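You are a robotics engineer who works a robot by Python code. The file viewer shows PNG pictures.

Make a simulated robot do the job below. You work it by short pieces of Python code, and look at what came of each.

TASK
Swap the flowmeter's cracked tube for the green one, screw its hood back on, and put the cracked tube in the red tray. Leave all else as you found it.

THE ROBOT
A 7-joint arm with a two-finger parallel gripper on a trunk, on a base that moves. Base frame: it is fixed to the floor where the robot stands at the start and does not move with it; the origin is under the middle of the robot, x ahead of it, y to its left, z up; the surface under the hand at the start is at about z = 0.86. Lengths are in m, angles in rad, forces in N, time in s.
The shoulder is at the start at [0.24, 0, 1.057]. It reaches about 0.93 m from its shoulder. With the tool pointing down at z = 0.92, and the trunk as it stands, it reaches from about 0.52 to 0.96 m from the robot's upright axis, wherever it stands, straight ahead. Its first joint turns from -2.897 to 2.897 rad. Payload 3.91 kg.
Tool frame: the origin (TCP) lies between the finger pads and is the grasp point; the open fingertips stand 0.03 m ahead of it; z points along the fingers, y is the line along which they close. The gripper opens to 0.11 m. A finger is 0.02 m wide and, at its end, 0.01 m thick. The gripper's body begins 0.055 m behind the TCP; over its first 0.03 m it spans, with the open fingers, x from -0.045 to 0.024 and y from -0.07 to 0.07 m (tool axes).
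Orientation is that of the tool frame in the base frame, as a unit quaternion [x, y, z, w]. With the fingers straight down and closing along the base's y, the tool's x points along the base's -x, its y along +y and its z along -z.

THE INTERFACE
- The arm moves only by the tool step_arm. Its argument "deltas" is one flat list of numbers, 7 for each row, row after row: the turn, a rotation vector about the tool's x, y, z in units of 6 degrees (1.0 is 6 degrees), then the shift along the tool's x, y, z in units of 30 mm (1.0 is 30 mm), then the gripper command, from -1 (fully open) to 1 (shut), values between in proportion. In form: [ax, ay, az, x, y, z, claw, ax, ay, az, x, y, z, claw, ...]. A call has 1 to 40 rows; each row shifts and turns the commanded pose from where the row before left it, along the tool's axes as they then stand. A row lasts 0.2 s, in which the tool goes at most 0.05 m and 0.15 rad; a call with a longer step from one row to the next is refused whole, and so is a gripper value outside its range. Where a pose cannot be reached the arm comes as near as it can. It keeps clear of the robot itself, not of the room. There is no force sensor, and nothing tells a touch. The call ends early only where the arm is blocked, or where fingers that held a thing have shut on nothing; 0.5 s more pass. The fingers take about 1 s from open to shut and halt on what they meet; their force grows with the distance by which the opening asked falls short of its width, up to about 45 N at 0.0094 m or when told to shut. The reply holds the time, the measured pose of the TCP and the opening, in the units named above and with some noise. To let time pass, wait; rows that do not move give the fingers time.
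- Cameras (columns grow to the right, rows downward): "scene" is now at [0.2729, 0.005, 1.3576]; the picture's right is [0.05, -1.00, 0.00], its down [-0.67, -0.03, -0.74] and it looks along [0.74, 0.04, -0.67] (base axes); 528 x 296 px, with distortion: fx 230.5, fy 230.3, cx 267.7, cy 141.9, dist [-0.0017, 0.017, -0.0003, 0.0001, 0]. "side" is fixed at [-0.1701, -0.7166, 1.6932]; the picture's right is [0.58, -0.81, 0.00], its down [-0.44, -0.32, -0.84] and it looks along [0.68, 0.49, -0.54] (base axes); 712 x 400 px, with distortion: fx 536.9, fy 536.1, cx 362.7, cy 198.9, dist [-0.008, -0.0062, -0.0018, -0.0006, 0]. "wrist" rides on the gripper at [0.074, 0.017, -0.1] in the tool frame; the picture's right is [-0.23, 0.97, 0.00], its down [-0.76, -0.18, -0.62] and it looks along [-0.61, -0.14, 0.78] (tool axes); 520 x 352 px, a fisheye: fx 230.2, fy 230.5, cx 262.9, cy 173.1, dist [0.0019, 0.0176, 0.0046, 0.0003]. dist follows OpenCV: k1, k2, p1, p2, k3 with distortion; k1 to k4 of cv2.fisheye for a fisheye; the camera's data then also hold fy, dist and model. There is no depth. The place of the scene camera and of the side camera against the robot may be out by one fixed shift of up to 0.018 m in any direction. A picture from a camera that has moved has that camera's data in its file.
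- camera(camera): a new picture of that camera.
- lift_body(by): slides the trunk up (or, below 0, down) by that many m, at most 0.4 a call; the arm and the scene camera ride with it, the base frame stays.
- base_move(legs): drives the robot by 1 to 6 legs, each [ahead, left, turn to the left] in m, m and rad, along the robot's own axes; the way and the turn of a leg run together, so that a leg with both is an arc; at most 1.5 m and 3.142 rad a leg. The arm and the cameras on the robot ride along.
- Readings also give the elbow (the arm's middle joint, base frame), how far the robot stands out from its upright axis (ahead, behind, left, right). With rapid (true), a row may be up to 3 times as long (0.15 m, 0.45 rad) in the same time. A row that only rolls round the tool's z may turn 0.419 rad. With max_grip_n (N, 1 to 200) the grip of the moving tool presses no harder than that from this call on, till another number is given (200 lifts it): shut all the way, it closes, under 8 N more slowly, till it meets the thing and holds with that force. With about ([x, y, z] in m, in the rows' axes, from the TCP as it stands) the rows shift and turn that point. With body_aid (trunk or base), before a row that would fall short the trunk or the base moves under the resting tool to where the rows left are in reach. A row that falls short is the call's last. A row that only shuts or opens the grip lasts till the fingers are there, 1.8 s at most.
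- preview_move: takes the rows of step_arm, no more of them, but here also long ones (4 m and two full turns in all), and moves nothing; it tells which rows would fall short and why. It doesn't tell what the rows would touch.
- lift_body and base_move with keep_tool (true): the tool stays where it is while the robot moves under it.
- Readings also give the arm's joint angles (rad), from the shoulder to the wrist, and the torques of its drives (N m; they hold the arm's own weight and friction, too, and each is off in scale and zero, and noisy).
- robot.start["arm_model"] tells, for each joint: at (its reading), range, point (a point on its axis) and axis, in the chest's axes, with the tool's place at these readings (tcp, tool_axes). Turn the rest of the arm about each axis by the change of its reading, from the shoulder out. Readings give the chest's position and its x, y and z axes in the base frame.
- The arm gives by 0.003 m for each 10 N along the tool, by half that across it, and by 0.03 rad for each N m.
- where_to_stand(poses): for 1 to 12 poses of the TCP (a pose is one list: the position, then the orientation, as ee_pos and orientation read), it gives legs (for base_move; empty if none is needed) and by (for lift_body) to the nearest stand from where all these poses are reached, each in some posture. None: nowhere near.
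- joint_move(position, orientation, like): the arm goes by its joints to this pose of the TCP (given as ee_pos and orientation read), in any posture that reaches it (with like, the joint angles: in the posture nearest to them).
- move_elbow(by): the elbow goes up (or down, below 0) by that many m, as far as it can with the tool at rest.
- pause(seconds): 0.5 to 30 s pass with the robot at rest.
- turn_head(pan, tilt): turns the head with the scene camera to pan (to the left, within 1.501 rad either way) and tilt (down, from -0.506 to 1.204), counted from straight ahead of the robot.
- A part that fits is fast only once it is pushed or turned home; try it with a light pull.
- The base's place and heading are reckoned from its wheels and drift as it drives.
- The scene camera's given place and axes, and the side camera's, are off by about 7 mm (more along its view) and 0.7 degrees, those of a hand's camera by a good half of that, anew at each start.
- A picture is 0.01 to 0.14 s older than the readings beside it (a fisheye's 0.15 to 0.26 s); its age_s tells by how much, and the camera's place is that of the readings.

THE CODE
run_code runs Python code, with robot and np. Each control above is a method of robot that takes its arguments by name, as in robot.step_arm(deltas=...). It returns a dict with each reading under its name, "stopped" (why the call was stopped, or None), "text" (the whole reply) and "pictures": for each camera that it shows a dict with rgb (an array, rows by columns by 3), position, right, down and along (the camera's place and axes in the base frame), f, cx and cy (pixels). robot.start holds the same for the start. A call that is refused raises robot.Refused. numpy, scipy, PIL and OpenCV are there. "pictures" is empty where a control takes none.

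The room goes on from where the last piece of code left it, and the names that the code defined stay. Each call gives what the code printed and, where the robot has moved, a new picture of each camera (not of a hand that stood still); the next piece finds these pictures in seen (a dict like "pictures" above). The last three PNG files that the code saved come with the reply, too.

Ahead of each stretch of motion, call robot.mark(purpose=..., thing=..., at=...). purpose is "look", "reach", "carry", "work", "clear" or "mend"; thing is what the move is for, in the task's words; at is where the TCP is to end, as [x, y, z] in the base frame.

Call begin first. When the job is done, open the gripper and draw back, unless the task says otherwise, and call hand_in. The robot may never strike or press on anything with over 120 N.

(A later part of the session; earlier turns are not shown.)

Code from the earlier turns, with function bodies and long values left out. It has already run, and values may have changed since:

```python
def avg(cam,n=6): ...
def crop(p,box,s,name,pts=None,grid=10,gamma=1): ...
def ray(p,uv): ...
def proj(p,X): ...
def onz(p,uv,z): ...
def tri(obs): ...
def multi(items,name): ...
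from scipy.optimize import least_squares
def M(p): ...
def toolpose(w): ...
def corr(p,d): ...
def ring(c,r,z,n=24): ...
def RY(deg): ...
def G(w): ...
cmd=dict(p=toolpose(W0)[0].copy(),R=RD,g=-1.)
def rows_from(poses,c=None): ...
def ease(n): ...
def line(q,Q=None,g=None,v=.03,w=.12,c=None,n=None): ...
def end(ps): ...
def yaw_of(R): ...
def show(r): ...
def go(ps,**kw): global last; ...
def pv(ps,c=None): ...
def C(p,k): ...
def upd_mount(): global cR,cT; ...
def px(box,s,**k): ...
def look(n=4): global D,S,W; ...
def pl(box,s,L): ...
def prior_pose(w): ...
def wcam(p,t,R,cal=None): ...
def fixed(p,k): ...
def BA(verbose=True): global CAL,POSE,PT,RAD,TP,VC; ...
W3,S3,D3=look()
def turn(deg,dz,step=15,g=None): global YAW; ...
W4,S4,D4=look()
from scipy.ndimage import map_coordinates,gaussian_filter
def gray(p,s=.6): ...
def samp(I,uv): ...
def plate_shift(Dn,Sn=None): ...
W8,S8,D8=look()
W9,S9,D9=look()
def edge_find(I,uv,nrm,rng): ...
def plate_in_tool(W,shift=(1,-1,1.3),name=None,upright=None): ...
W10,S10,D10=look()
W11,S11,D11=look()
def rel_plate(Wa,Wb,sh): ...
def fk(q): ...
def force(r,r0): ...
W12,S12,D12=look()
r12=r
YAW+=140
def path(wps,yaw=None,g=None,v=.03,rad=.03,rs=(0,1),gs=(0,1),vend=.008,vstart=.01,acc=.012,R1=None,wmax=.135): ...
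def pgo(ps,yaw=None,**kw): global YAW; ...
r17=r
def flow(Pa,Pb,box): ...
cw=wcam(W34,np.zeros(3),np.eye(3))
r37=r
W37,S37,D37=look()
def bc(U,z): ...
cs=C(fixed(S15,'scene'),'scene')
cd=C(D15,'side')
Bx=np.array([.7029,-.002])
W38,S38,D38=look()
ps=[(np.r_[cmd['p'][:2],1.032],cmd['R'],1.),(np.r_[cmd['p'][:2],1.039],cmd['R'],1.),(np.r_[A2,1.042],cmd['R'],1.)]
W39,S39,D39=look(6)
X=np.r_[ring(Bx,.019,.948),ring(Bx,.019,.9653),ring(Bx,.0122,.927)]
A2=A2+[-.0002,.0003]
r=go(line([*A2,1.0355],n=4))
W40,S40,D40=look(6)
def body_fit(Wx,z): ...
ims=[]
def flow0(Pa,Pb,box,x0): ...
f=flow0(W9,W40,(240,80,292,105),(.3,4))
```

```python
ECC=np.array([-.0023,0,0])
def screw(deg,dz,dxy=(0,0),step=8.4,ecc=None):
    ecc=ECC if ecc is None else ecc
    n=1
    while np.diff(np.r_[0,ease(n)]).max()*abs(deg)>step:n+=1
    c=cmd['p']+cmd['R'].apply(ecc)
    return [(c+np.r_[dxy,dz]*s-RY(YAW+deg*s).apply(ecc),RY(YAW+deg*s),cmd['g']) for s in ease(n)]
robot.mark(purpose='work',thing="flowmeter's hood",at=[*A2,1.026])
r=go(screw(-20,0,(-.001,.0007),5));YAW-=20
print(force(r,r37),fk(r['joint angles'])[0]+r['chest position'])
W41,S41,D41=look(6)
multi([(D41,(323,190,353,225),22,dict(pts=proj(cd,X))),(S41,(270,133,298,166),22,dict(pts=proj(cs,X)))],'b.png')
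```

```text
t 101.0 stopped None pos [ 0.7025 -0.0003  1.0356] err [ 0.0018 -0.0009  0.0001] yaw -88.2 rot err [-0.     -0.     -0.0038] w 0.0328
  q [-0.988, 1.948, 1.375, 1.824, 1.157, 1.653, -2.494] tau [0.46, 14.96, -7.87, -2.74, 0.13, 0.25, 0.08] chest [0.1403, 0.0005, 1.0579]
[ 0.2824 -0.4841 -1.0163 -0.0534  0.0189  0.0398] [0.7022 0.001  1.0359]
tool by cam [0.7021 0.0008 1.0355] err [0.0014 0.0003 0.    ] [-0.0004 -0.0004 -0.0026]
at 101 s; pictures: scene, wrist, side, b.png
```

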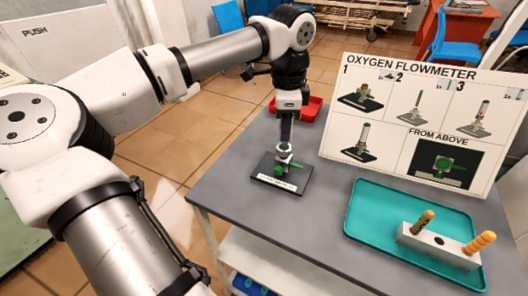

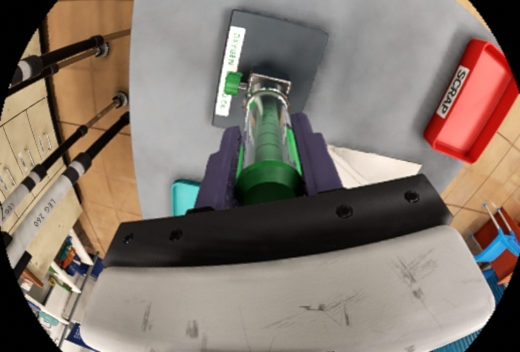

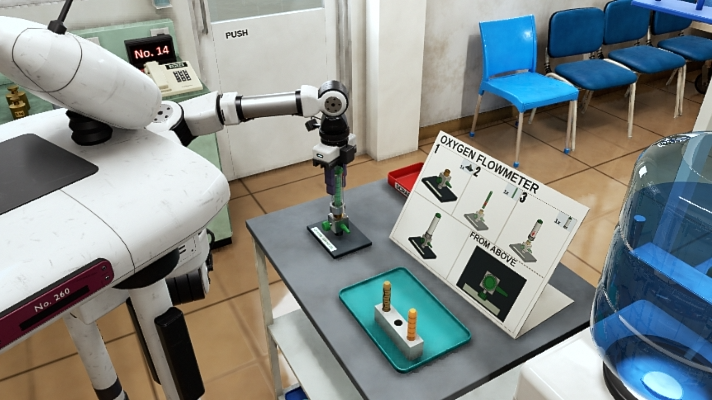

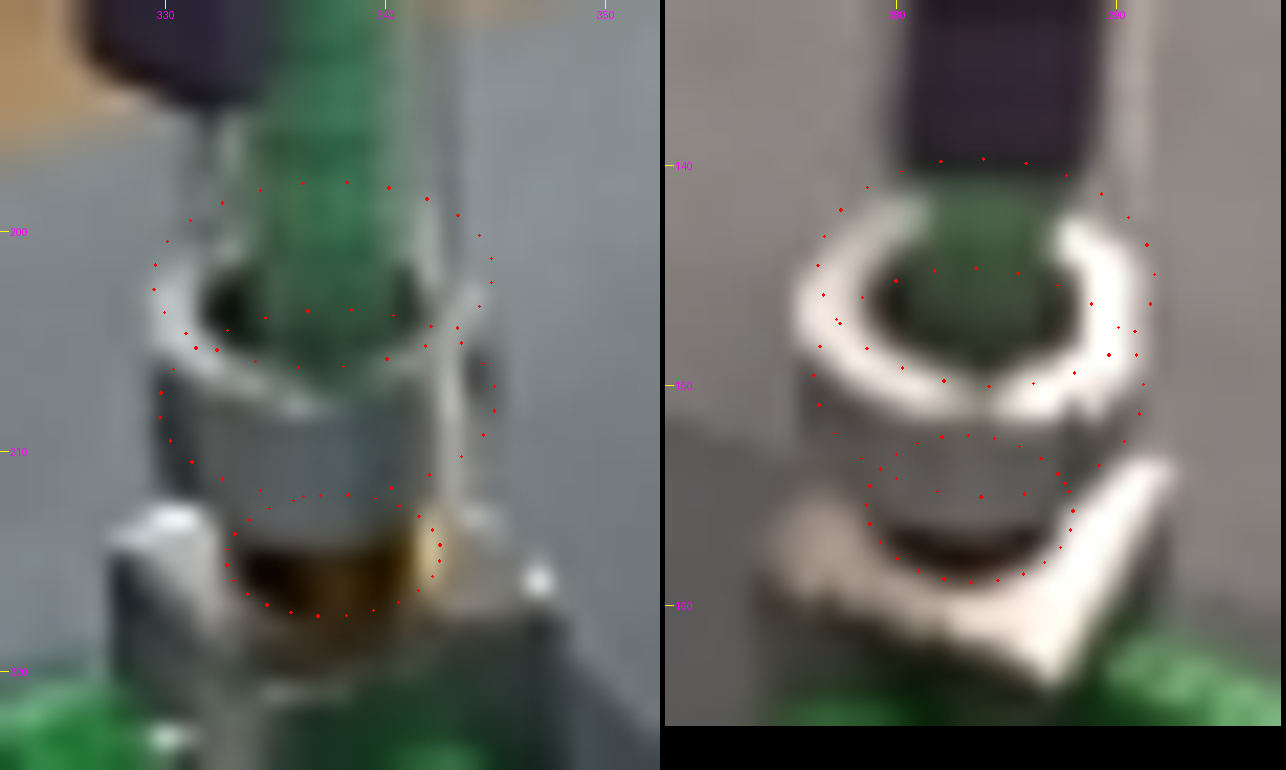

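```python
r41=last
r=go(line(cmd['p']+[.0003,-.0002,1.0235-cmd['p'][2]],v=.004));r42=r
print(force(r,r41),fk(r['joint angles'])[0]+r['chest position'])
W42,S42,D42=look(6)
if r['ee_pos'][2]<1.029:
    r=go(screw(-100,-.0006));YAW-=100;SCR=100;r43=r
    print(force(r,r41),fk(r['joint angles'])[0]+r['chest position'])
    W43,S43,D43=look(6);print(plate_shift(D43,S43))
    multi([(D42,(318,170,358,235),12),(D43,(318,170,358,235),12),(D12,(318,170,358,235),12)],'b.png')
```

```text
t 102.2 stopped None pos [ 0.7014 -0.0002  1.0252] err [ 0.0004 -0.0006  0.0017] yaw -88.2 rot err [-0.     -0.     -0.0038] w 0.0328
  q [-0.988, 1.937, 1.391, 1.836, 1.171, 1.637, -2.499] tau [-1.22, 14.45, -5.68, -2.21, 0.68, 0.43, -0.01] chest [0.1401, 0.0003, 1.058]
[-0.612  -2.5119  4.6684 -0.0075  0.1415 -0.0895] [0.7026 0.0006 1.0258]
tool by cam [ 0.7026 -0.0011  1.027 ] err [ 0.0016 -0.0015  0.0035] [ 0.0011 -0.0025 -0.0041]
t 105.5 stopped None pos [ 0.7027 -0.0027  1.0237] err [-0.0006 -0.0004  0.0008] yaw 172.0 rot err [-0.     -0.     -0.0004] w 0.0328
  q [-0.953, 1.826, 1.314, 1.829, 1.253, 1.745, -0.798] tau [0.17, 15.24, -7.37, -3.2, 1.03, -0.44, 0.13] chest [0.1396, -0.0003, 1.0563]
[-4.7802  0.0416  1.4475 -0.0303  0.1305  0.0504] [ 0.7035 -0.0024  1.024 ]
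tool by cam [ 0.7042 -0.0024  1.0249] err [ 0.0009 -0.0002  0.002 ] [-0.0021 -0.0013 -0.0015]
[array([ 1.86, -1.94,  1.9 ]), array([ 1.94, -1.69,  2.05])]
at 105 s; pictures: scene, wrist, side, b.png
```

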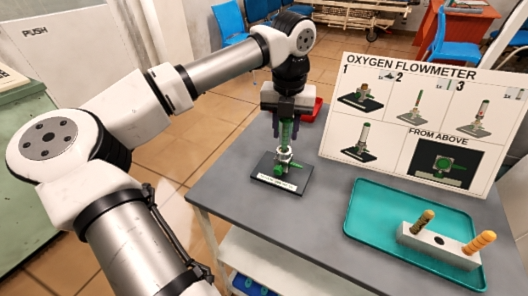

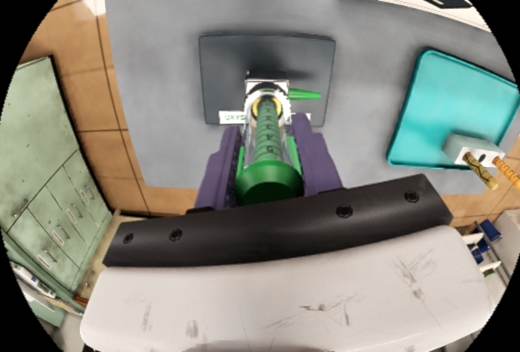

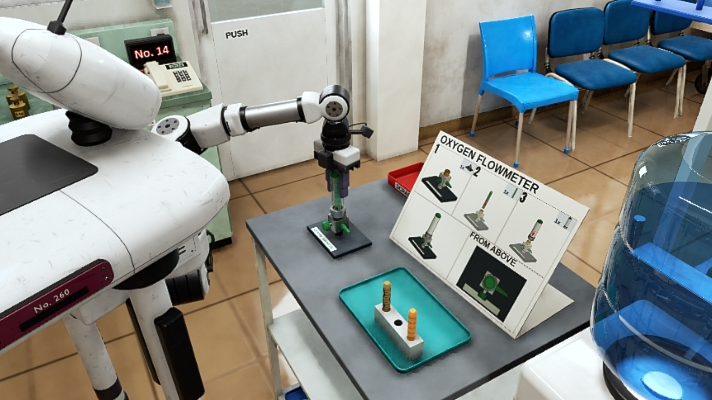

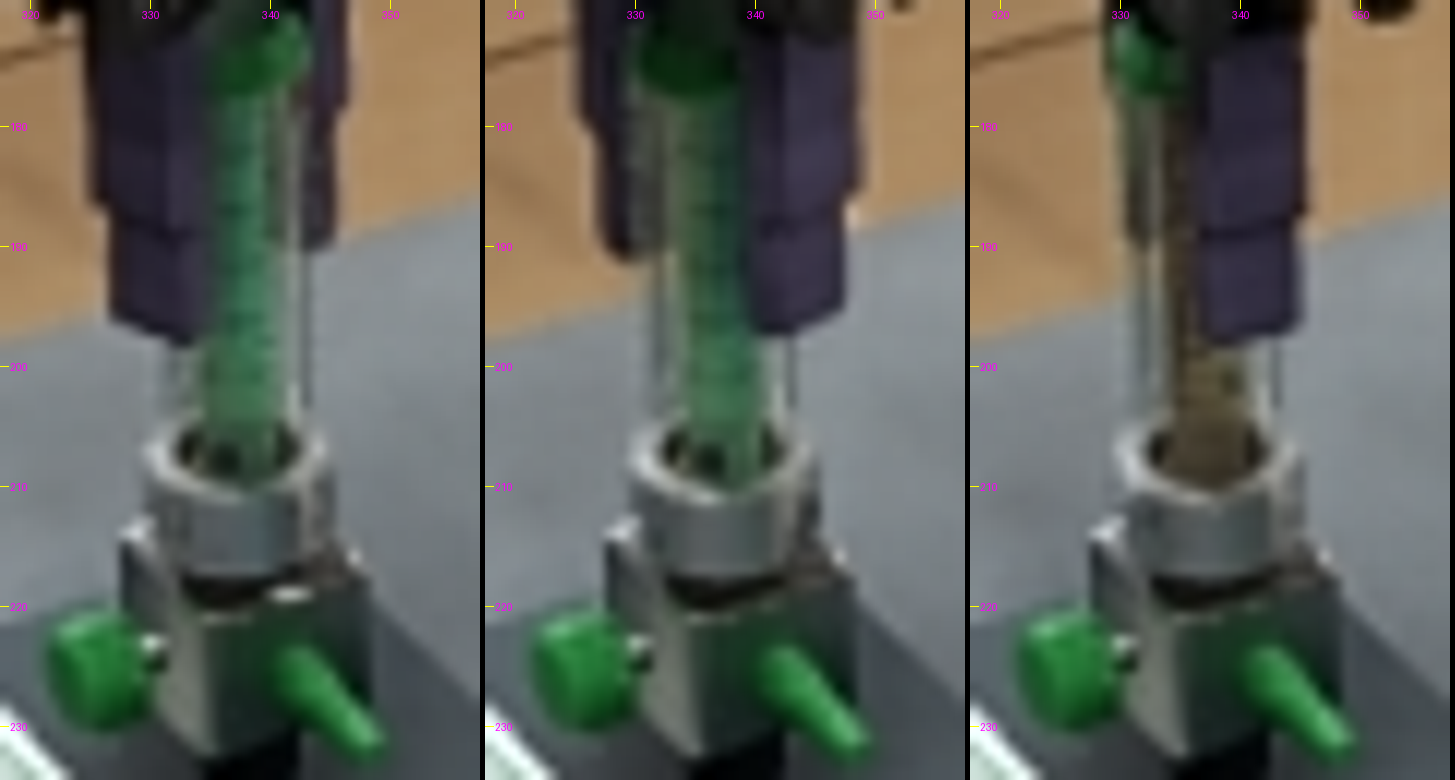

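```python
r=go(screw(-204,-.0017,(-.0004,0)));YAW-=204;SCR+=204
print(force(r,r12),fk(r['joint angles'])[0]+r['chest position'])
W44,S44,D44=look(6);print(plate_shift(D44,S44))
A=np.array([.7022,-.0018]);p=np.r_[A,1.023]
r=go([(cmd['p']+[0,0,.001],cmd['R'],G(.048))])
ps=[(p,cmd['R'],cmd['g'])];cmd_s=dict(cmd);cmd['p']=p;ps+=turn(324,0,23);cmd.update(cmd_s)
r=go(ps);YAW+=324;r45=r
W45,S45,D45=look(6)
multi([(D12,(318,170,358,235),10),(D44,(318,170,358,235),10),(D45,(318,170,358,235),10),(D10,(318,170,358,235),10)],'b.png')
Xh=np.r_[ring([0,0],.0119,-.0275),ring([0,0],.019,.078)]
multi([(W45,(220,55,315,215),6,dict(pts=proj(cw,Xh))),(W44,(220,55,315,215),6,dict(pts=proj(cw,Xh)))],'a.png')
print(body_fit(W45,r['ee_pos'][2]-.926)[0])
```

```text
t 111.2 stopped None pos [ 0.7007 -0.0008  1.0238] err [ 0.002  -0.0001  0.0026] yaw -32.2 rot err [ 0.003   0.0033 -0.0028] w 0.0328
  q [-0.949, 1.792, 1.29, 1.84, 1.276, 1.777, 2.754] tau [0.69, 13.51, -6.22, -1.58, 0.59, -0.07, 0.08] chest [0.1396, -0.0003, 1.0566]
[-2.8239  0.2053  6.1176 -0.0107 -0.0805  0.11  ] [ 0.7007 -0.0021  1.023 ]
tool by cam [ 0.7    -0.0025  1.0241] err [ 0.0012 -0.0017  0.0029] [ 0.0016  0.0001 -0.0037]
[array([ 1.86, -1.96,  1.93]), array([ 1.69, -1.69,  2.03])]
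t 112.0 stopped None pos [ 0.7012 -0.0009  1.0214] err [ 0.0025 -0.0002 -0.0008] yaw -32.2 rot err [ 0.003   0.0033 -0.0028] w 0.0483
  q [-0.949, 1.791, 1.292, 1.84, 1.279, 1.775, 2.754] tau [0.13, 15.68, -8.21, -1.11, 0.05, 0.08, 0.03] chest [0.1401, -0.0003, 1.0564]
t 116.0 stopped None pos [ 0.7034 -0.0011  1.0233] err [0.0012 0.0007 0.0003] yaw -68.4 rot err [-0.     -0.     -0.0069] w 0.0483
  q [-0.988, 1.977, 1.424, 1.833, 1.141, 1.597, -2.829] tau [0.33, 15.18, -7.76, -2.6, -0.01, 0.06, 0.03] chest [0.14, 0.0001, 1.0573]
tool by cam [ 0.7037 -0.0018  1.0228] err [ 0.0015 -0.     -0.0002] [-0.0001 -0.0027 -0.0052]
[-4.2251  2.1275  0.7584]
at 116 s; pictures: scene, wrist, side, b.png, a.png
```

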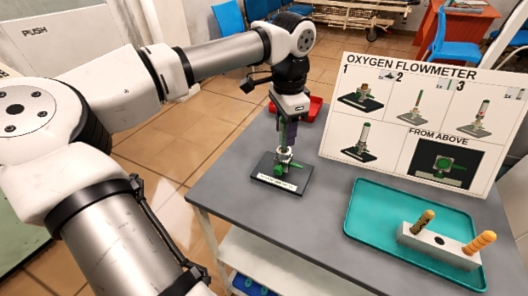

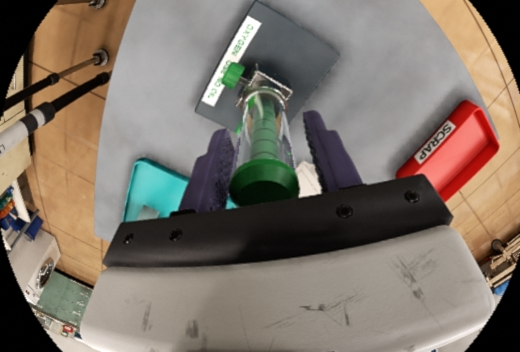

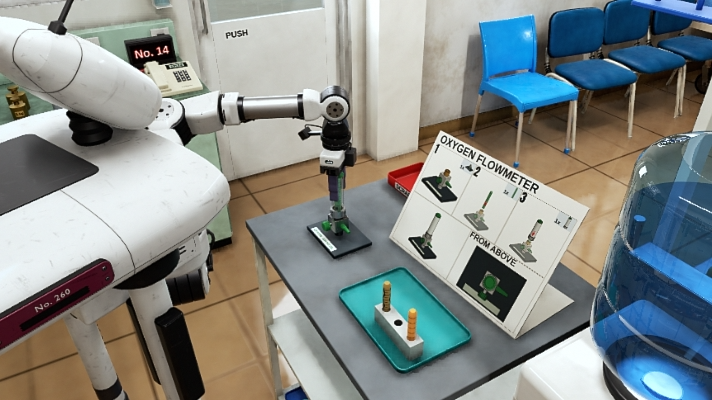

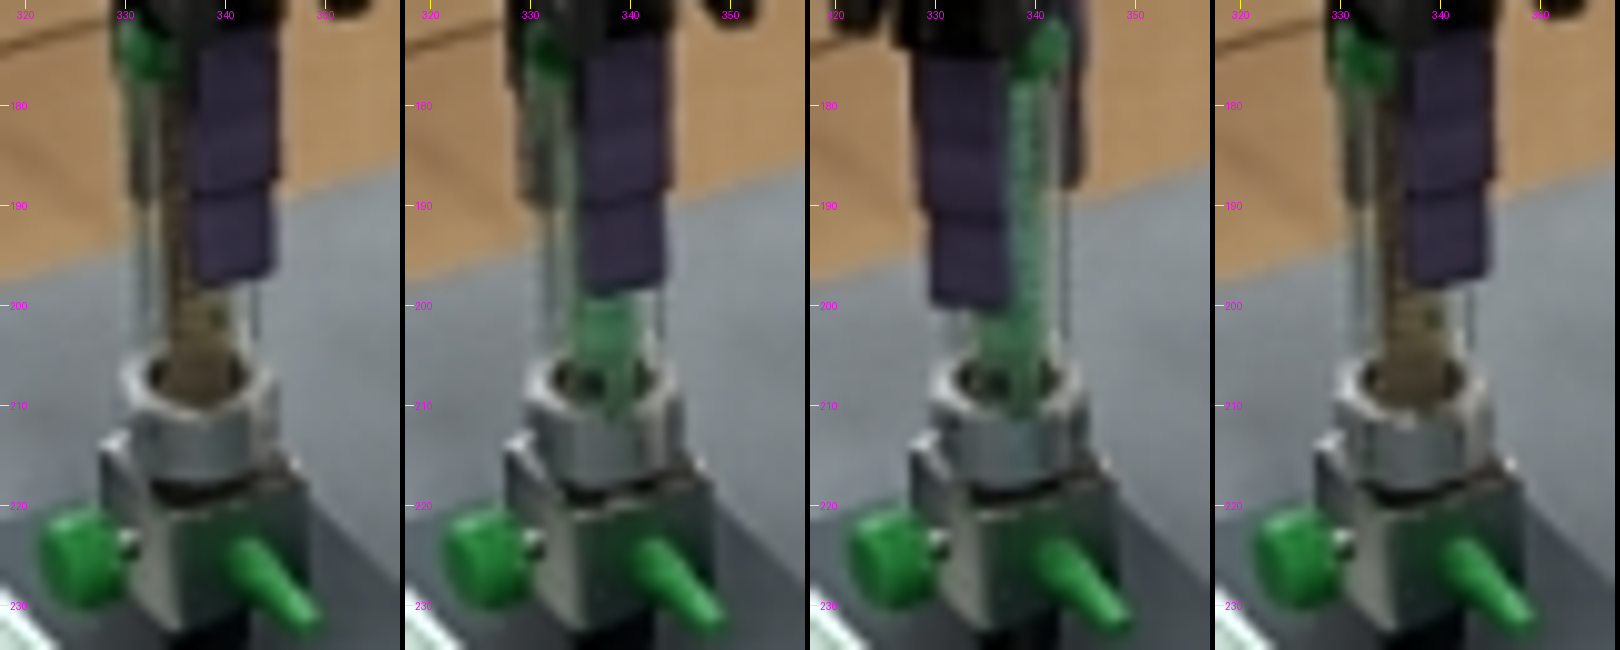

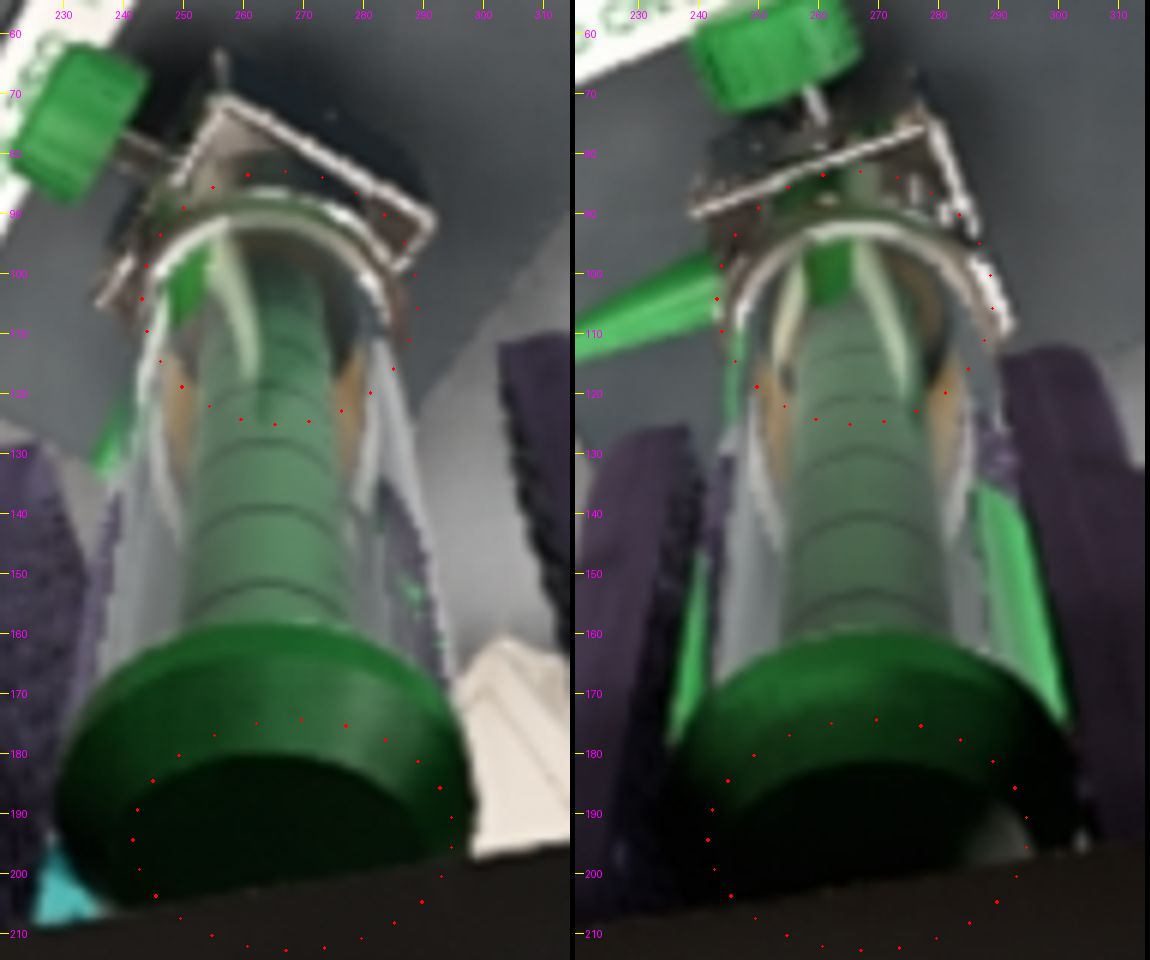

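```python
A=np.array([.7010,-.0026]);p=np.r_[A,1.023]
robot.mark(purpose='work',thing="flowmeter's hood",at=[*A,1.021])
r=go([(p,cmd['R'],cmd['g']),(p,cmd['R'],1.)]);print(force(r,r45))
W46,S46,D46=look()
r=go(turn(-324,-.0032,18));YAW-=324;SCR+=324
print(force(r,r12),fk(r['joint angles'])[0]+r['chest position'])
W47,S47,D47=look(6);print(plate_shift(D47,S47))
multi([(D44,(318,170,358,235),10),(D47,(318,170,358,235),10),(D8,(318,170,358,235),10),(D3,(318,170,358,235),10)],'b.png')
multi([(W46,(220,55,315,215),6,dict(pts=proj(cw,Xh))),(W47,(220,55,315,215),6,dict(pts=proj(cw,Xh)))],'a.png')
```

```text
t 117.1 stopped None pos [ 0.7027 -0.0035  1.0228] err [ 0.0017 -0.0009 -0.0002] yaw -68.2 rot err [-0.     -0.     -0.0042] w 0.0321
  q [-0.988, 1.977, 1.424, 1.836, 1.14, 1.597, -2.834] tau [0.53, 14.55, -7.9, -3.48, 0.47, -0.2, 0.06] chest [0.1398, 0.0001, 1.0573]
[-2.8867 -0.1551  0.5285 -0.0218 -0.0413  0.0308]
tool by cam [ 0.7033 -0.0029  1.0235] err [ 0.0023 -0.0003  0.0005] [-0.001  -0.0028 -0.0039]
t 121.5 stopped None pos [ 0.7038 -0.0027  1.0214] err [ 0.0028 -0.0001  0.0016] yaw -32.2 rot err [-0.0011 -0.0038 -0.0028] w 0.0319
  q [-0.937, 1.759, 1.272, 1.838, 1.304, 1.801, 2.744] tau [0.63, 14.08, -6.92, -0.64, 0.14, 0.32, 0.05] chest [0.1387, 0.0003, 1.0582]
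[ 0.5977  0.2487  4.156  -0.0574 -0.0037  0.0807] [ 0.7018 -0.0024  1.0225]
tool by cam [ 0.7035 -0.0039  1.0213] err [ 0.0025 -0.0013  0.0015] [ 0.0006 -0.0034 -0.0042]
[array([ 1.89, -1.96,  1.88]), array([ 1.32, -1.62,  1.96])]
at 121 s; pictures: scene, wrist, side, b.png, a.png
```

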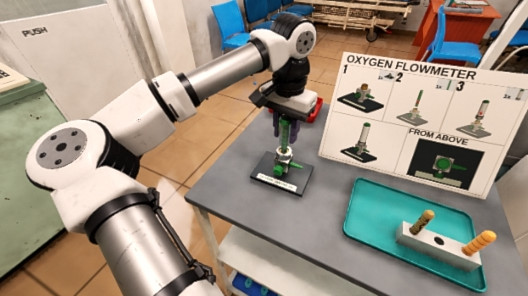

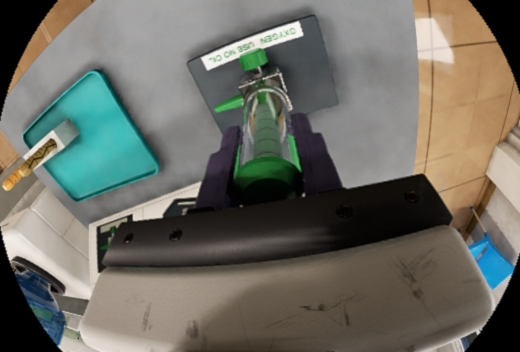

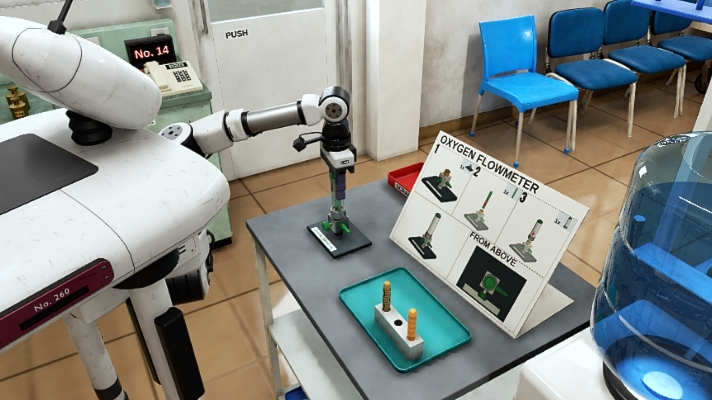

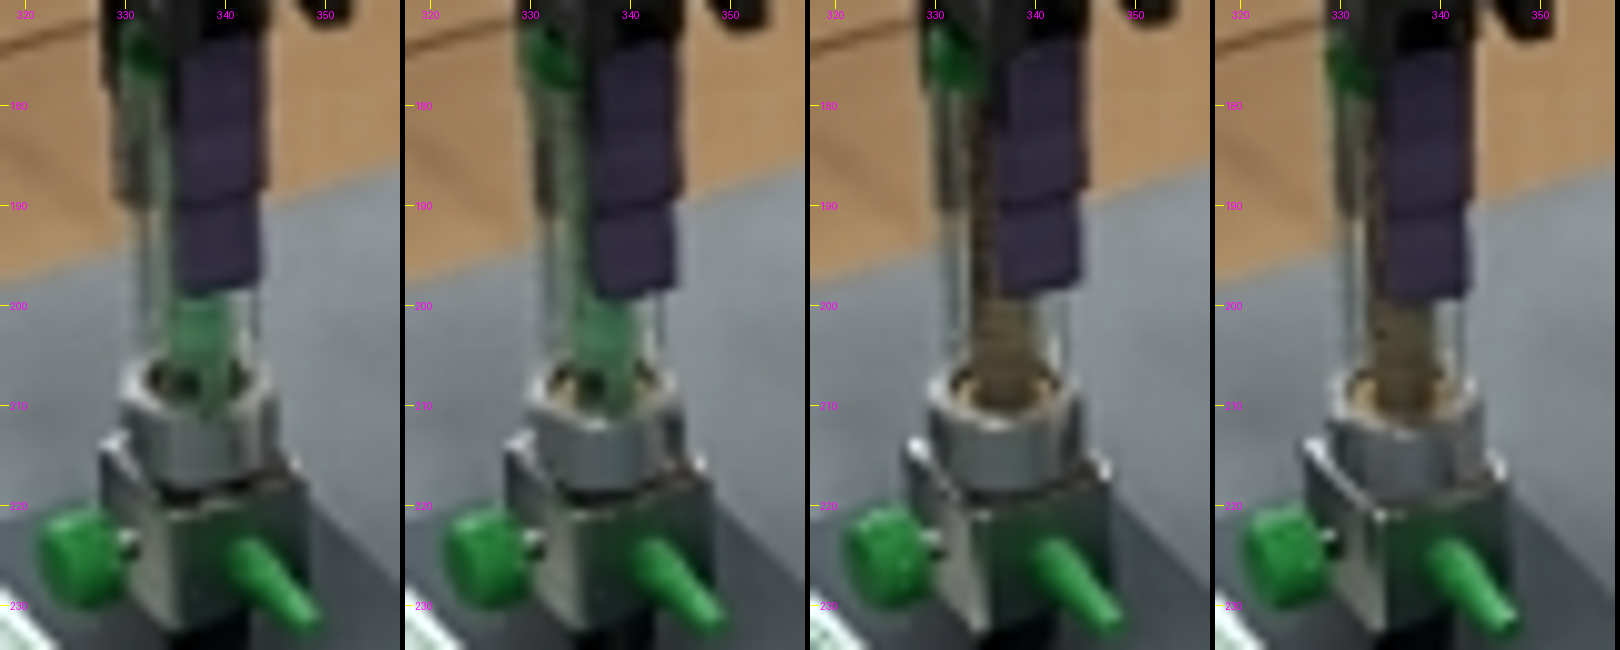

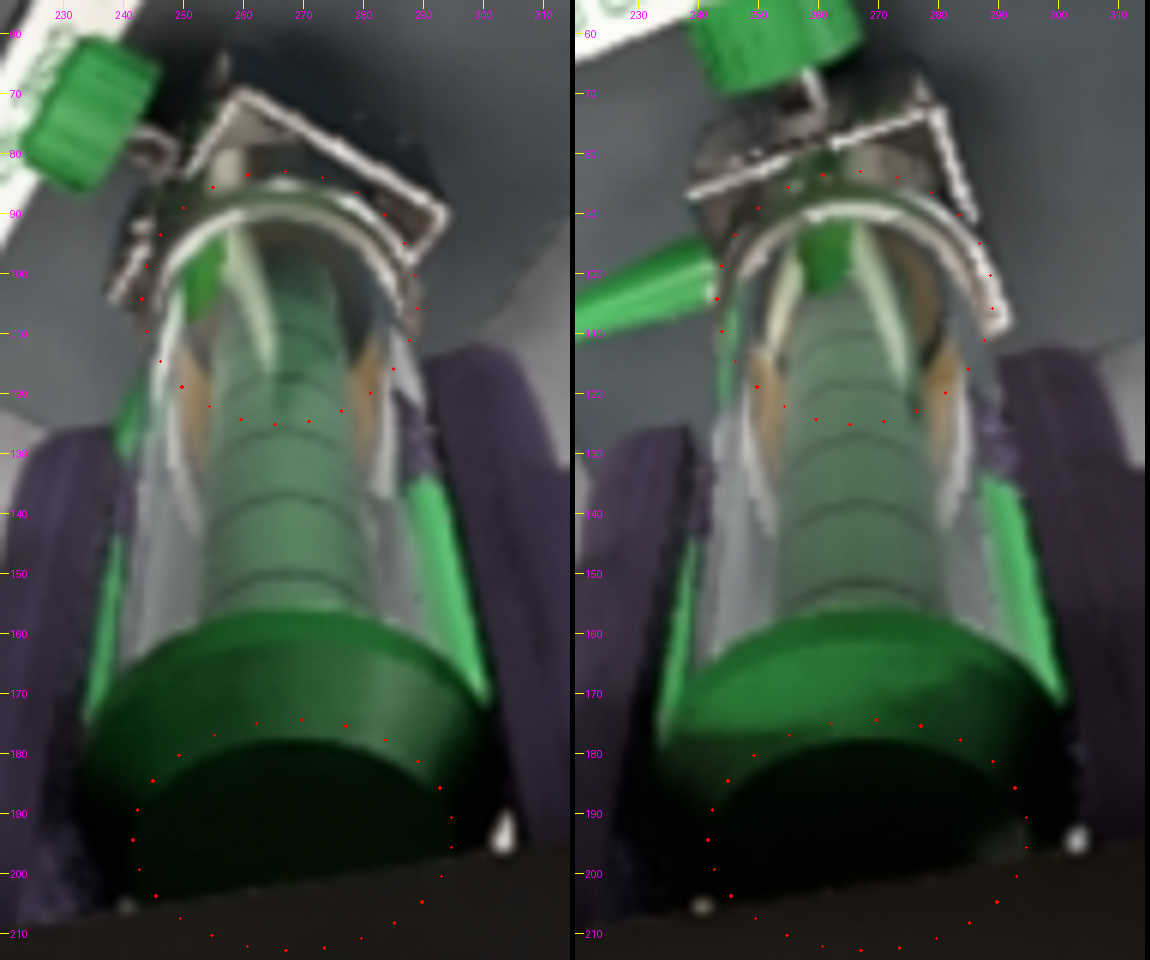

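```python
p=np.r_[A+[.0003,0],1.0215]
r=go([(p,cmd['R'],G(.048))])
ps=turn(324,0,23);ps+=[(p,ps[-1][1],G(.048)),(p,ps[-1][1],1.)]
r=go(ps,max_grip_n=30);YAW+=324;print(force(r,r45))
r=go(turn(-205,-.0038,18));YAW-=205;SCR+=205
print(force(r,r17),fk(r['joint angles'])[0]+r['chest position'])
W48,S48,D48=look(6);print(plate_shift(D48,S48))
multi([(D47,(318,190,358,235),10),(D48,(318,190,358,235),10),(D4,(318,190,358,235),10),(D3,(318,190,358,235),10)],'b.png')
```

```text
t 122.2 stopped None pos [ 0.7038 -0.0027  1.0214] err [ 0.0025 -0.0001 -0.0001] yaw -32.3 rot err [-0.0011 -0.0038 -0.0047] w 0.0478
  q [-0.937, 1.761, 1.272, 1.838, 1.304, 1.801, 2.744] tau [0.21, 16.01, -8.22, -1.11, 0.03, 0.11, 0.05] chest [0.1389, 0.0003, 1.0581]
t 127.1 stopped None pos [ 0.702  -0.0032  1.0205] err [ 0.0007 -0.0006 -0.001 ] yaw -68.4 rot err [-0.0017  0.0011 -0.0069] w 0.0318
  q [-0.99, 1.995, 1.445, 1.841, 1.129, 1.573, -2.826] tau [0.43, 14.68, -7.87, -3.61, 0.52, -0.16, 0.04] chest [0.1387, 0.0003, 1.0586]
[-2.9651 -0.3907  0.3222 -0.0373 -0.0445  0.0108]
t 130.3 stopped None pos [ 0.7027 -0.0001  1.02  ] err [0.0014 0.0025 0.0023] yaw 86.9 rot err [-0.0028  0.0001 -0.0014] w 0.0318
  q [-0.958, 1.813, 1.318, 1.841, 1.264, 1.742, 0.682] tau [2.6, 13.9, -7.75, -0.97, -0.01, -1.07, 0.11] chest [0.1385, 0.0006, 1.058]
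[-3.347   4.6199  4.5538  0.0341  0.0604  0.0607] [ 0.7011 -0.0003  1.0196]
tool by cam [ 0.7027 -0.0008  1.0202] err [0.0014 0.0018 0.0025] [-0.0016  0.0027 -0.0017]
[array([ 1.9 , -1.91,  1.86]), array([ 1.5 , -1.96,  2.03])]
at 130 s; pictures: scene, wrist, side, b.png
```

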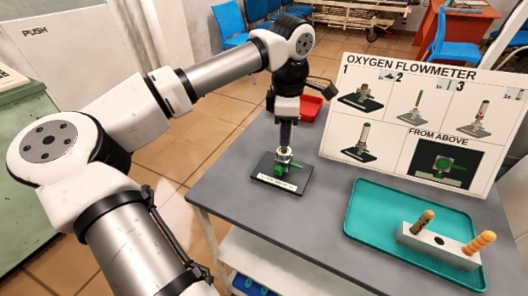

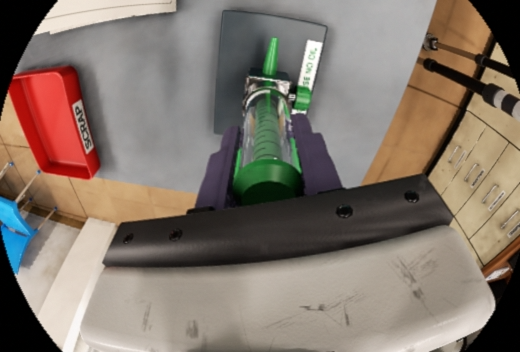

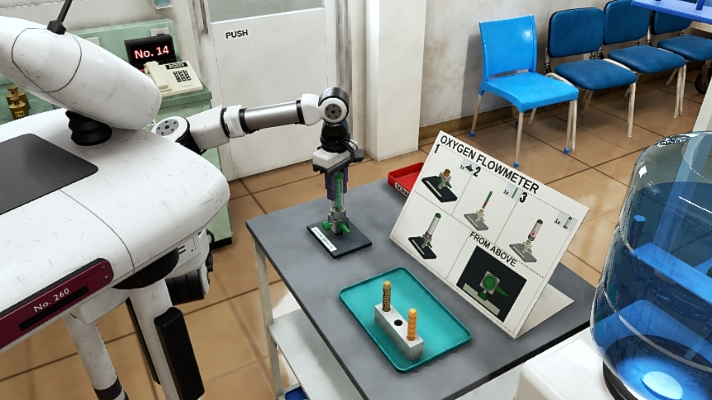

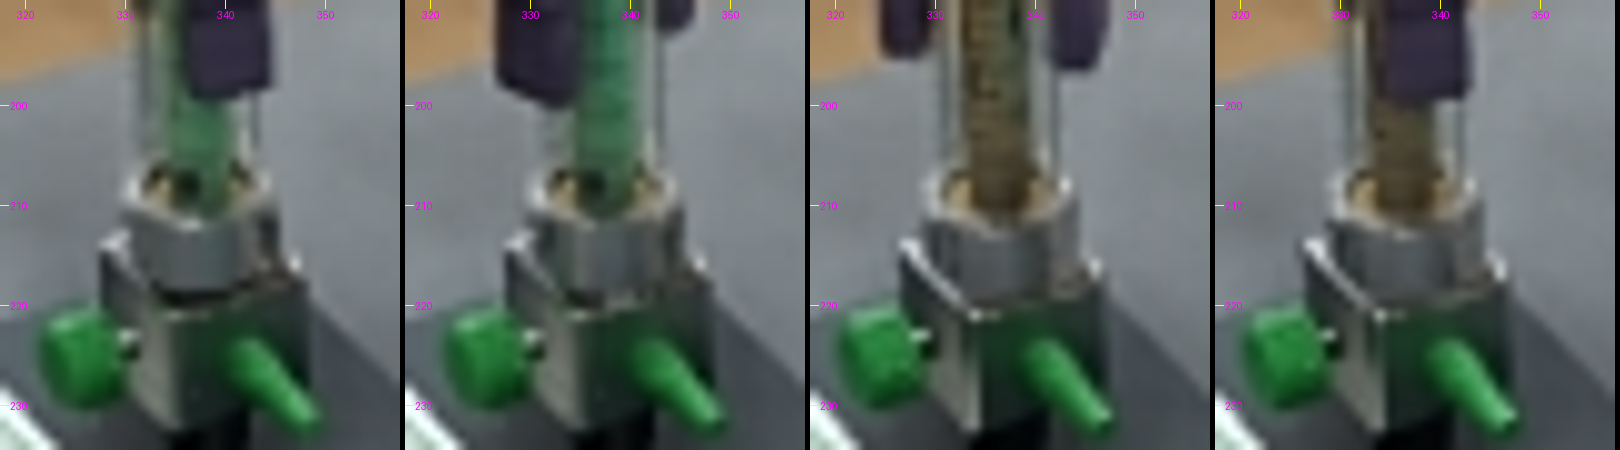

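```python
for i in range(8):
    ps=screw(-15,-.0005 if i<2 else -.0001,(-.0001,.0005) if i<2 else (0,0),ecc=np.zeros(3))
    r=go(ps);YAW-=15;SCR+=15
    d=avg('side',3);sh=plate_shift(d)[0];print(SCR,'tau7',r['joint torques'][6],'plate',sh,force(r,r17).round(1))
    if abs(r['joint torques'][6])>.3 or sh[2]<1.2 or r['stopped']:break
W49,S49,D49=look(6)
multi([(D48,(318,190,358,235),10),(D49,(318,190,358,235),10),(D4,(318,190,358,235),10),(D3,(318,190,358,235),10)],'b.png')
```

```text
t 131.1 stopped None pos [ 0.7029 -0.0001  1.0199] err [0.0017 0.002  0.0027] yaw 72.3 rot err [-0.004   0.0021  0.0048] w 0.0318
  q [-0.953, 1.789, 1.299, 1.841, 1.281, 1.765, 0.934] tau [1.61, 14.3, -7.6, -0.59, 0.0, -0.41, 0.06] chest [0.1388, 0.0003, 1.0579]
848 tau7 0.06 plate [ 1.91 -1.92  1.83] [-1.   2.5  3.9 -0.   0.1  0. ]
t 131.8 stopped None pos [ 0.7032 -0.0002  1.0199] err [0.0021 0.0014 0.0032] yaw 57.2 rot err [-0.0029  0.0053  0.004 ] w 0.0318
  q [-0.958, 1.822, 1.326, 1.84, 1.257, 1.731, 1.204] tau [1.61, 13.46, -6.78, -1.1, 0.41, -0.57, 0.06] chest [0.1384, 0.0005, 1.0585]
863 tau7 0.06 plate [ 1.9  -1.95  1.88] [-3.4  2.1  6.5 -0.1  0.1  0. ]
t 132.5 stopped None pos [ 0.7025 -0.001   1.0188] err [0.0014 0.0006 0.0022] yaw 42.2 rot err [-0.0033  0.003   0.0035] w 0.0318
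  q [-0.953, 1.796, 1.307, 1.838, 1.274, 1.758, 1.459] tau [0.56, 13.54, -6.47, -1.56, 0.66, -0.08, 0.06] chest [0.1384, 0.0002, 1.0585]
878 tau7 0.06 plate [ 1.91 -1.93  1.86] [-3.  -0.4  6.3 -0.1  0.1  0. ]
t 133.2 stopped None pos [ 0.7026 -0.0012  1.0187] err [0.0015 0.0004 0.0022] yaw 27.1 rot err [-0.0005  0.0019  0.0013] w 0.0318
  q [-0.96, 1.833, 1.335, 1.836, 1.248, 1.723, 1.735] tau [0.5, 13.56, -5.27, -1.54, 0.37, -0.26, 0.12] chest [0.1382, 0.0004, 1.058]
893 tau7 0.12 plate [ 1.89 -1.93  1.83] [-3.   0.1  8.2  0.  -0.   0.1]
t 134.0 stopped None pos [ 0.7027 -0.0014  1.0187] err [0.0016 0.0002 0.0023] yaw 12.3 rot err [-0.0022  0.0018  0.005 ] w 0.0318
  q [-0.953, 1.806, 1.314, 1.838, 1.267, 1.749, 1.986] tau [0.43, 12.83, -5.35, -0.74, 0.26, 0.23, 0.05] chest [0.1385, 0.0002, 1.0579]
908 tau7 0.05 plate [ 1.89 -1.94  1.85] [-0.6 -0.5  9.  -0.1  0.1  0. ]
t 134.7 stopped None pos [ 0.7025 -0.0008  1.0185] err [0.0014 0.0008 0.0022] yaw -2.7 rot err [0.0001 0.002  0.0044] w 0.0318
  q [-0.958, 1.831, 1.332, 1.838, 1.25, 1.726, 2.253] tau [0.71, 13.41, -6.45, -0.9, 0.12, 0.07, 0.05] chest [0.1399, 0.0002, 1.0575]
923 tau7 0.05 plate [ 1.89 -1.95  1.84] [-0.6  0.2  6.4 -0.   0.1  0. ]
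t 135.5 stopped None pos [ 0.7024 -0.0011  1.0184] err [0.0013 0.0005 0.0022] yaw -18.2 rot err [ 0.0006  0.004  -0.0033] w 0.0318
  q [-0.951, 1.803, 1.312, 1.838, 1.272, 1.754, 2.513] tau [0.57, 13.39, -6.17, -1.0, 0.2, 0.28, 0.06] chest [0.1399, 0.0002, 1.0577]
938 tau7 0.06 plate [ 1.89 -1.96  1.86] [-0.4 -0.5  6.7 -0.1  0.   0. ]
t 136.2 stopped None pos [ 0.7023 -0.0013  1.0184] err [0.0012 0.0003 0.0023] yaw -32.8 rot err [0.0031 0.0033 0.004 ] w 0.0318
  q [-0.942, 1.778, 1.293, 1.84, 1.29, 1.778, 2.759] tau [0.73, 13.61, -6.33, -0.7, 0.1, 0.22, 0.01] chest [0.14, 0.0003, 1.0577]
953 tau7 0.01 plate [ 1.9  -1.97  1.87] [ 0.1  0.1  6.3 -0.1  0.1 -0. ]
tool by cam [ 0.7031 -0.0035  1.0189] err [ 0.002  -0.0019  0.0028] [0.0043 0.0018 0.0046]
at 136 s; pictures: scene, wrist, side, b.png
```

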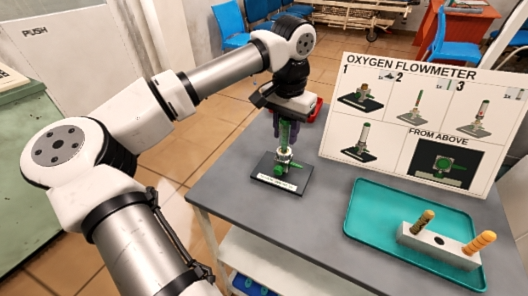

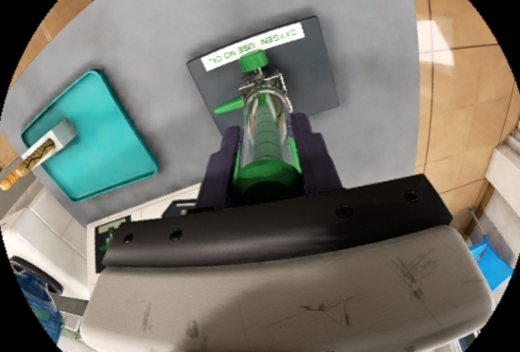

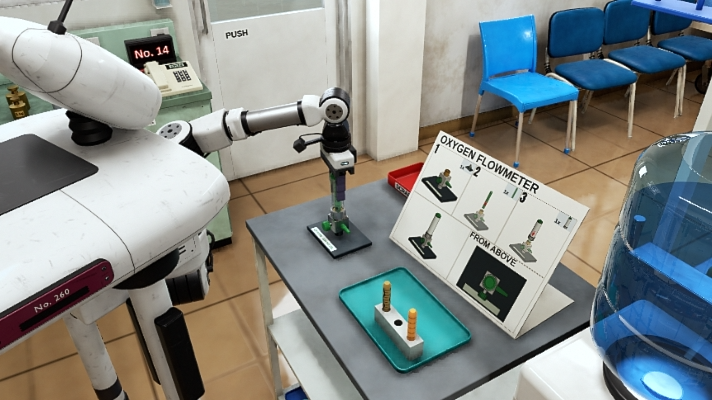

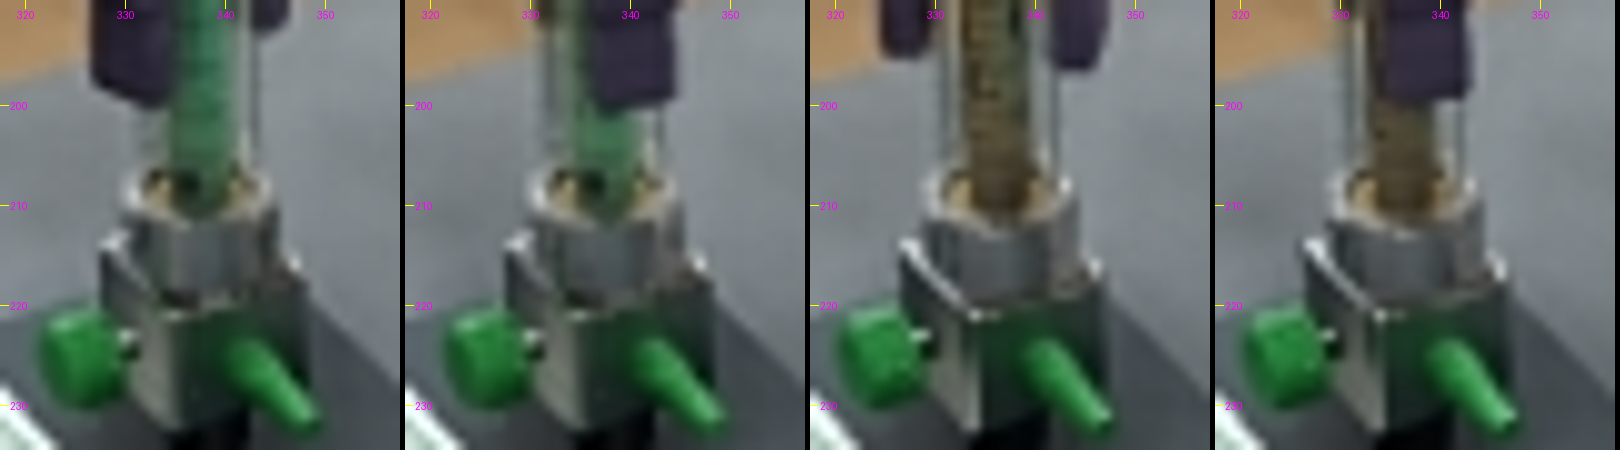

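```python
p=np.array([.7015,-.0015,1.019])
r=go([(p,cmd['R'],G(.048))])
ps=turn(226,0,23);ps+=[(p,ps[-1][1],G(.048)),(p,ps[-1][1],1.)]
r=go(ps,max_grip_n=12);YAW+=226;print(force(r,r17))
r=go(turn(-60,-.0022,15));YAW-=60;SCR+=60
sh=plate_shift(avg('side',3))[0];print(SCR,'tau7',r['joint torques'][6],'plate',sh,force(r,r17).round(1))
if abs(r['joint torques'][6])<.2 and sh[2]>1.2:
    r=go(turn(-60,-.0006,15));YAW-=60;SCR+=60
W50,S50,D50=look(6);print(SCR,'tau7',r['joint torques'][6],plate_shift(D50,S50),force(r,r17).round(1))
multi([(D49,(318,190,358,235),10),(D50,(318,190,358,235),10),(D4,(318,190,358,235),10),(D3,(318,190,358,235),10)],'b.png')
```

```text
t 136.9 stopped None pos [ 0.7029 -0.003   1.0189] err [ 0.0014 -0.0015 -0.0001] yaw -33.4 rot err [ 0.0006  0.0019 -0.0062] w 0.0476
  q [-0.941, 1.778, 1.293, 1.836, 1.292, 1.78, 2.77] tau [0.14, 15.55, -8.07, -1.01, 0.07, 0.12, 0.07] chest [0.1402, 0.0003, 1.0575]
t 141.3 stopped None pos [ 0.7032 -0.0012  1.0178] err [ 0.0017  0.0003 -0.0012] yaw -167.0 rot err [-0.     -0.     -0.0005] w 0.0327
  q [-0.977, 1.916, 1.393, 1.838, 1.187, 1.644, -1.131] tau [0.31, 14.86, -8.1, -2.13, 0.0, 0.1, 0.05] chest [0.1403, 0.0003, 1.0573]
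[-0.786  -0.3893  0.8728  0.0954 -0.063  -0.0007]
t 142.7 stopped None pos [ 0.7045 -0.0021  1.0174] err [ 0.003  -0.0006  0.0006] yaw 132.4 rot err [ 0.0016  0.0037 -0.0113] w 0.0327
  q [-0.951, 1.806, 1.316, 1.84, 1.269, 1.747, -0.113] tau [-1.29, 13.88, -6.35, -1.49, 0.45, 0.69, 0.1] chest [0.1401, 0.0001, 1.0574]
1013 tau7 0.1 plate [ 1.89 -1.96  1.9 ] [-0.1 -3.7  5.2  0.   0.1  0.1]
t 144.1 stopped None pos [ 0.7013 -0.0026  1.0173] err [-0.0002 -0.0011  0.0011] yaw 72.8 rot err [ 0.0028 -0.0004 -0.0043] w 0.0331
  q [-0.949, 1.796, 1.309, 1.845, 1.279, 1.756, 0.922] tau [-0.26, 14.3, -6.85, -2.92, 1.11, -0.06, 0.3] chest [0.1396, 0.0002, 1.0579]
tool by cam [ 0.7019 -0.0027  1.018 ] err [ 0.0004 -0.0012  0.0018] [ 0.0039  0.0021 -0.0059]
1073 tau7 0.3 [array([ 1.91, -1.94,  1.85]), array([ 1.6 , -1.64,  2.  ])] [-5.6 -2.5  4.3 -0.  -0.   0.2]
at 144 s; pictures: scene, wrist, side, b.png
```

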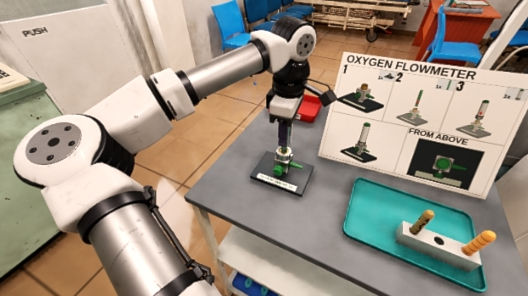

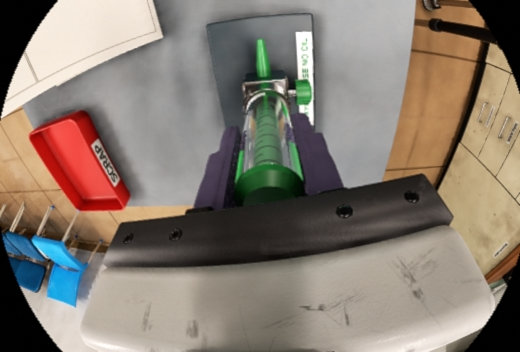

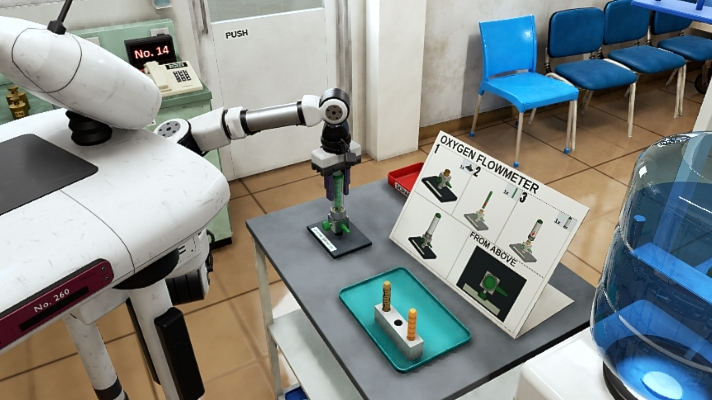

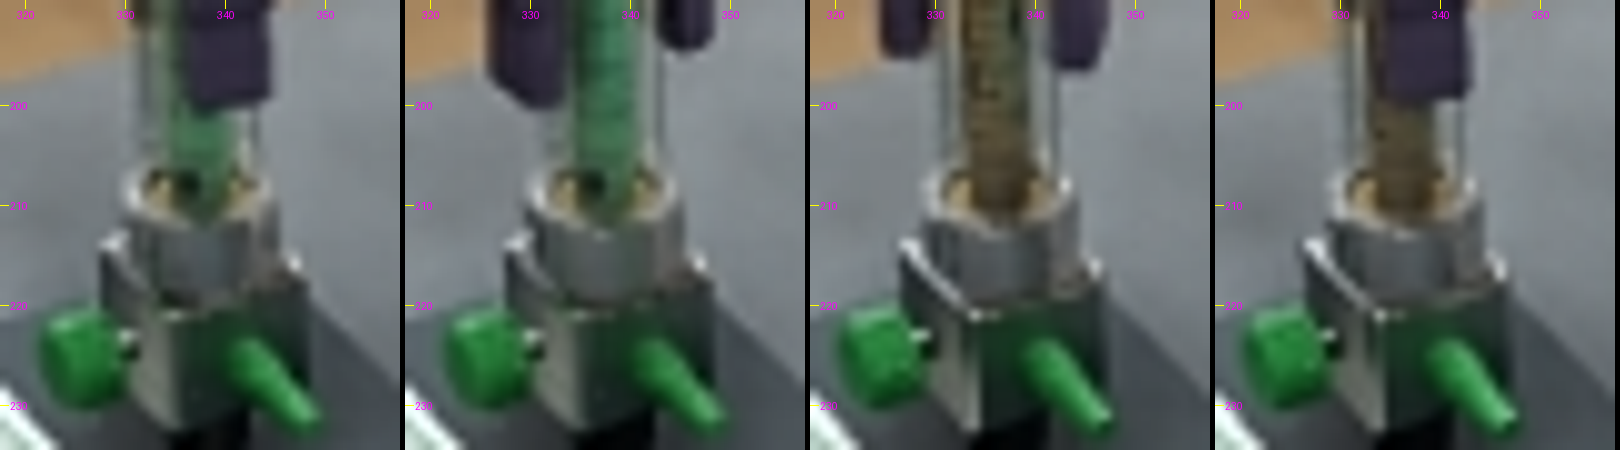

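```python
ps=[(cmd['p'],cmd['R'],1.)]+turn(-8,-.0006,4)
r=go(ps,max_grip_n=32);YAW-=8;SCR+=8
W51,S51,D51=look(6);print(SCR,'tau7',r['joint torques'][6],plate_shift(D51,S51),force(r,r17).round(1))
multi([(D50,(322,200,352,226),16),(D51,(322,200,352,226),16),(D3,(321,200,351,226),16)],'b.png')
multi([(W50,(225,60,310,215),6),(W51,(225,60,310,215),6)],'a.png')
```

```text
t 145.3 stopped None pos [ 0.7013 -0.0022  1.0172] err [-0.0002 -0.0007  0.0016] yaw 65.0 rot err [ 0.0045  0.0005 -0.0001] w 0.0327
  q [-0.949, 1.784, 1.299, 1.847, 1.288, 1.768, 1.054] tau [-0.55, 14.49, -6.7, -1.7, 0.71, 0.23, 0.29] chest [0.1399, 0.0001, 1.0579]
tool by cam [ 0.7006 -0.0037  1.0183] err [-0.0009 -0.0022  0.0027] [ 0.0026  0.003  -0.0026]
1081 tau7 0.29 [array([ 1.9 , -1.96,  1.87]), array([ 1.52, -1.39,  2.04])] [-2.5 -2.5  4.5 -0.   0.1  0.2]
at 145 s; pictures: scene, wrist, side, b.png, a.png
```

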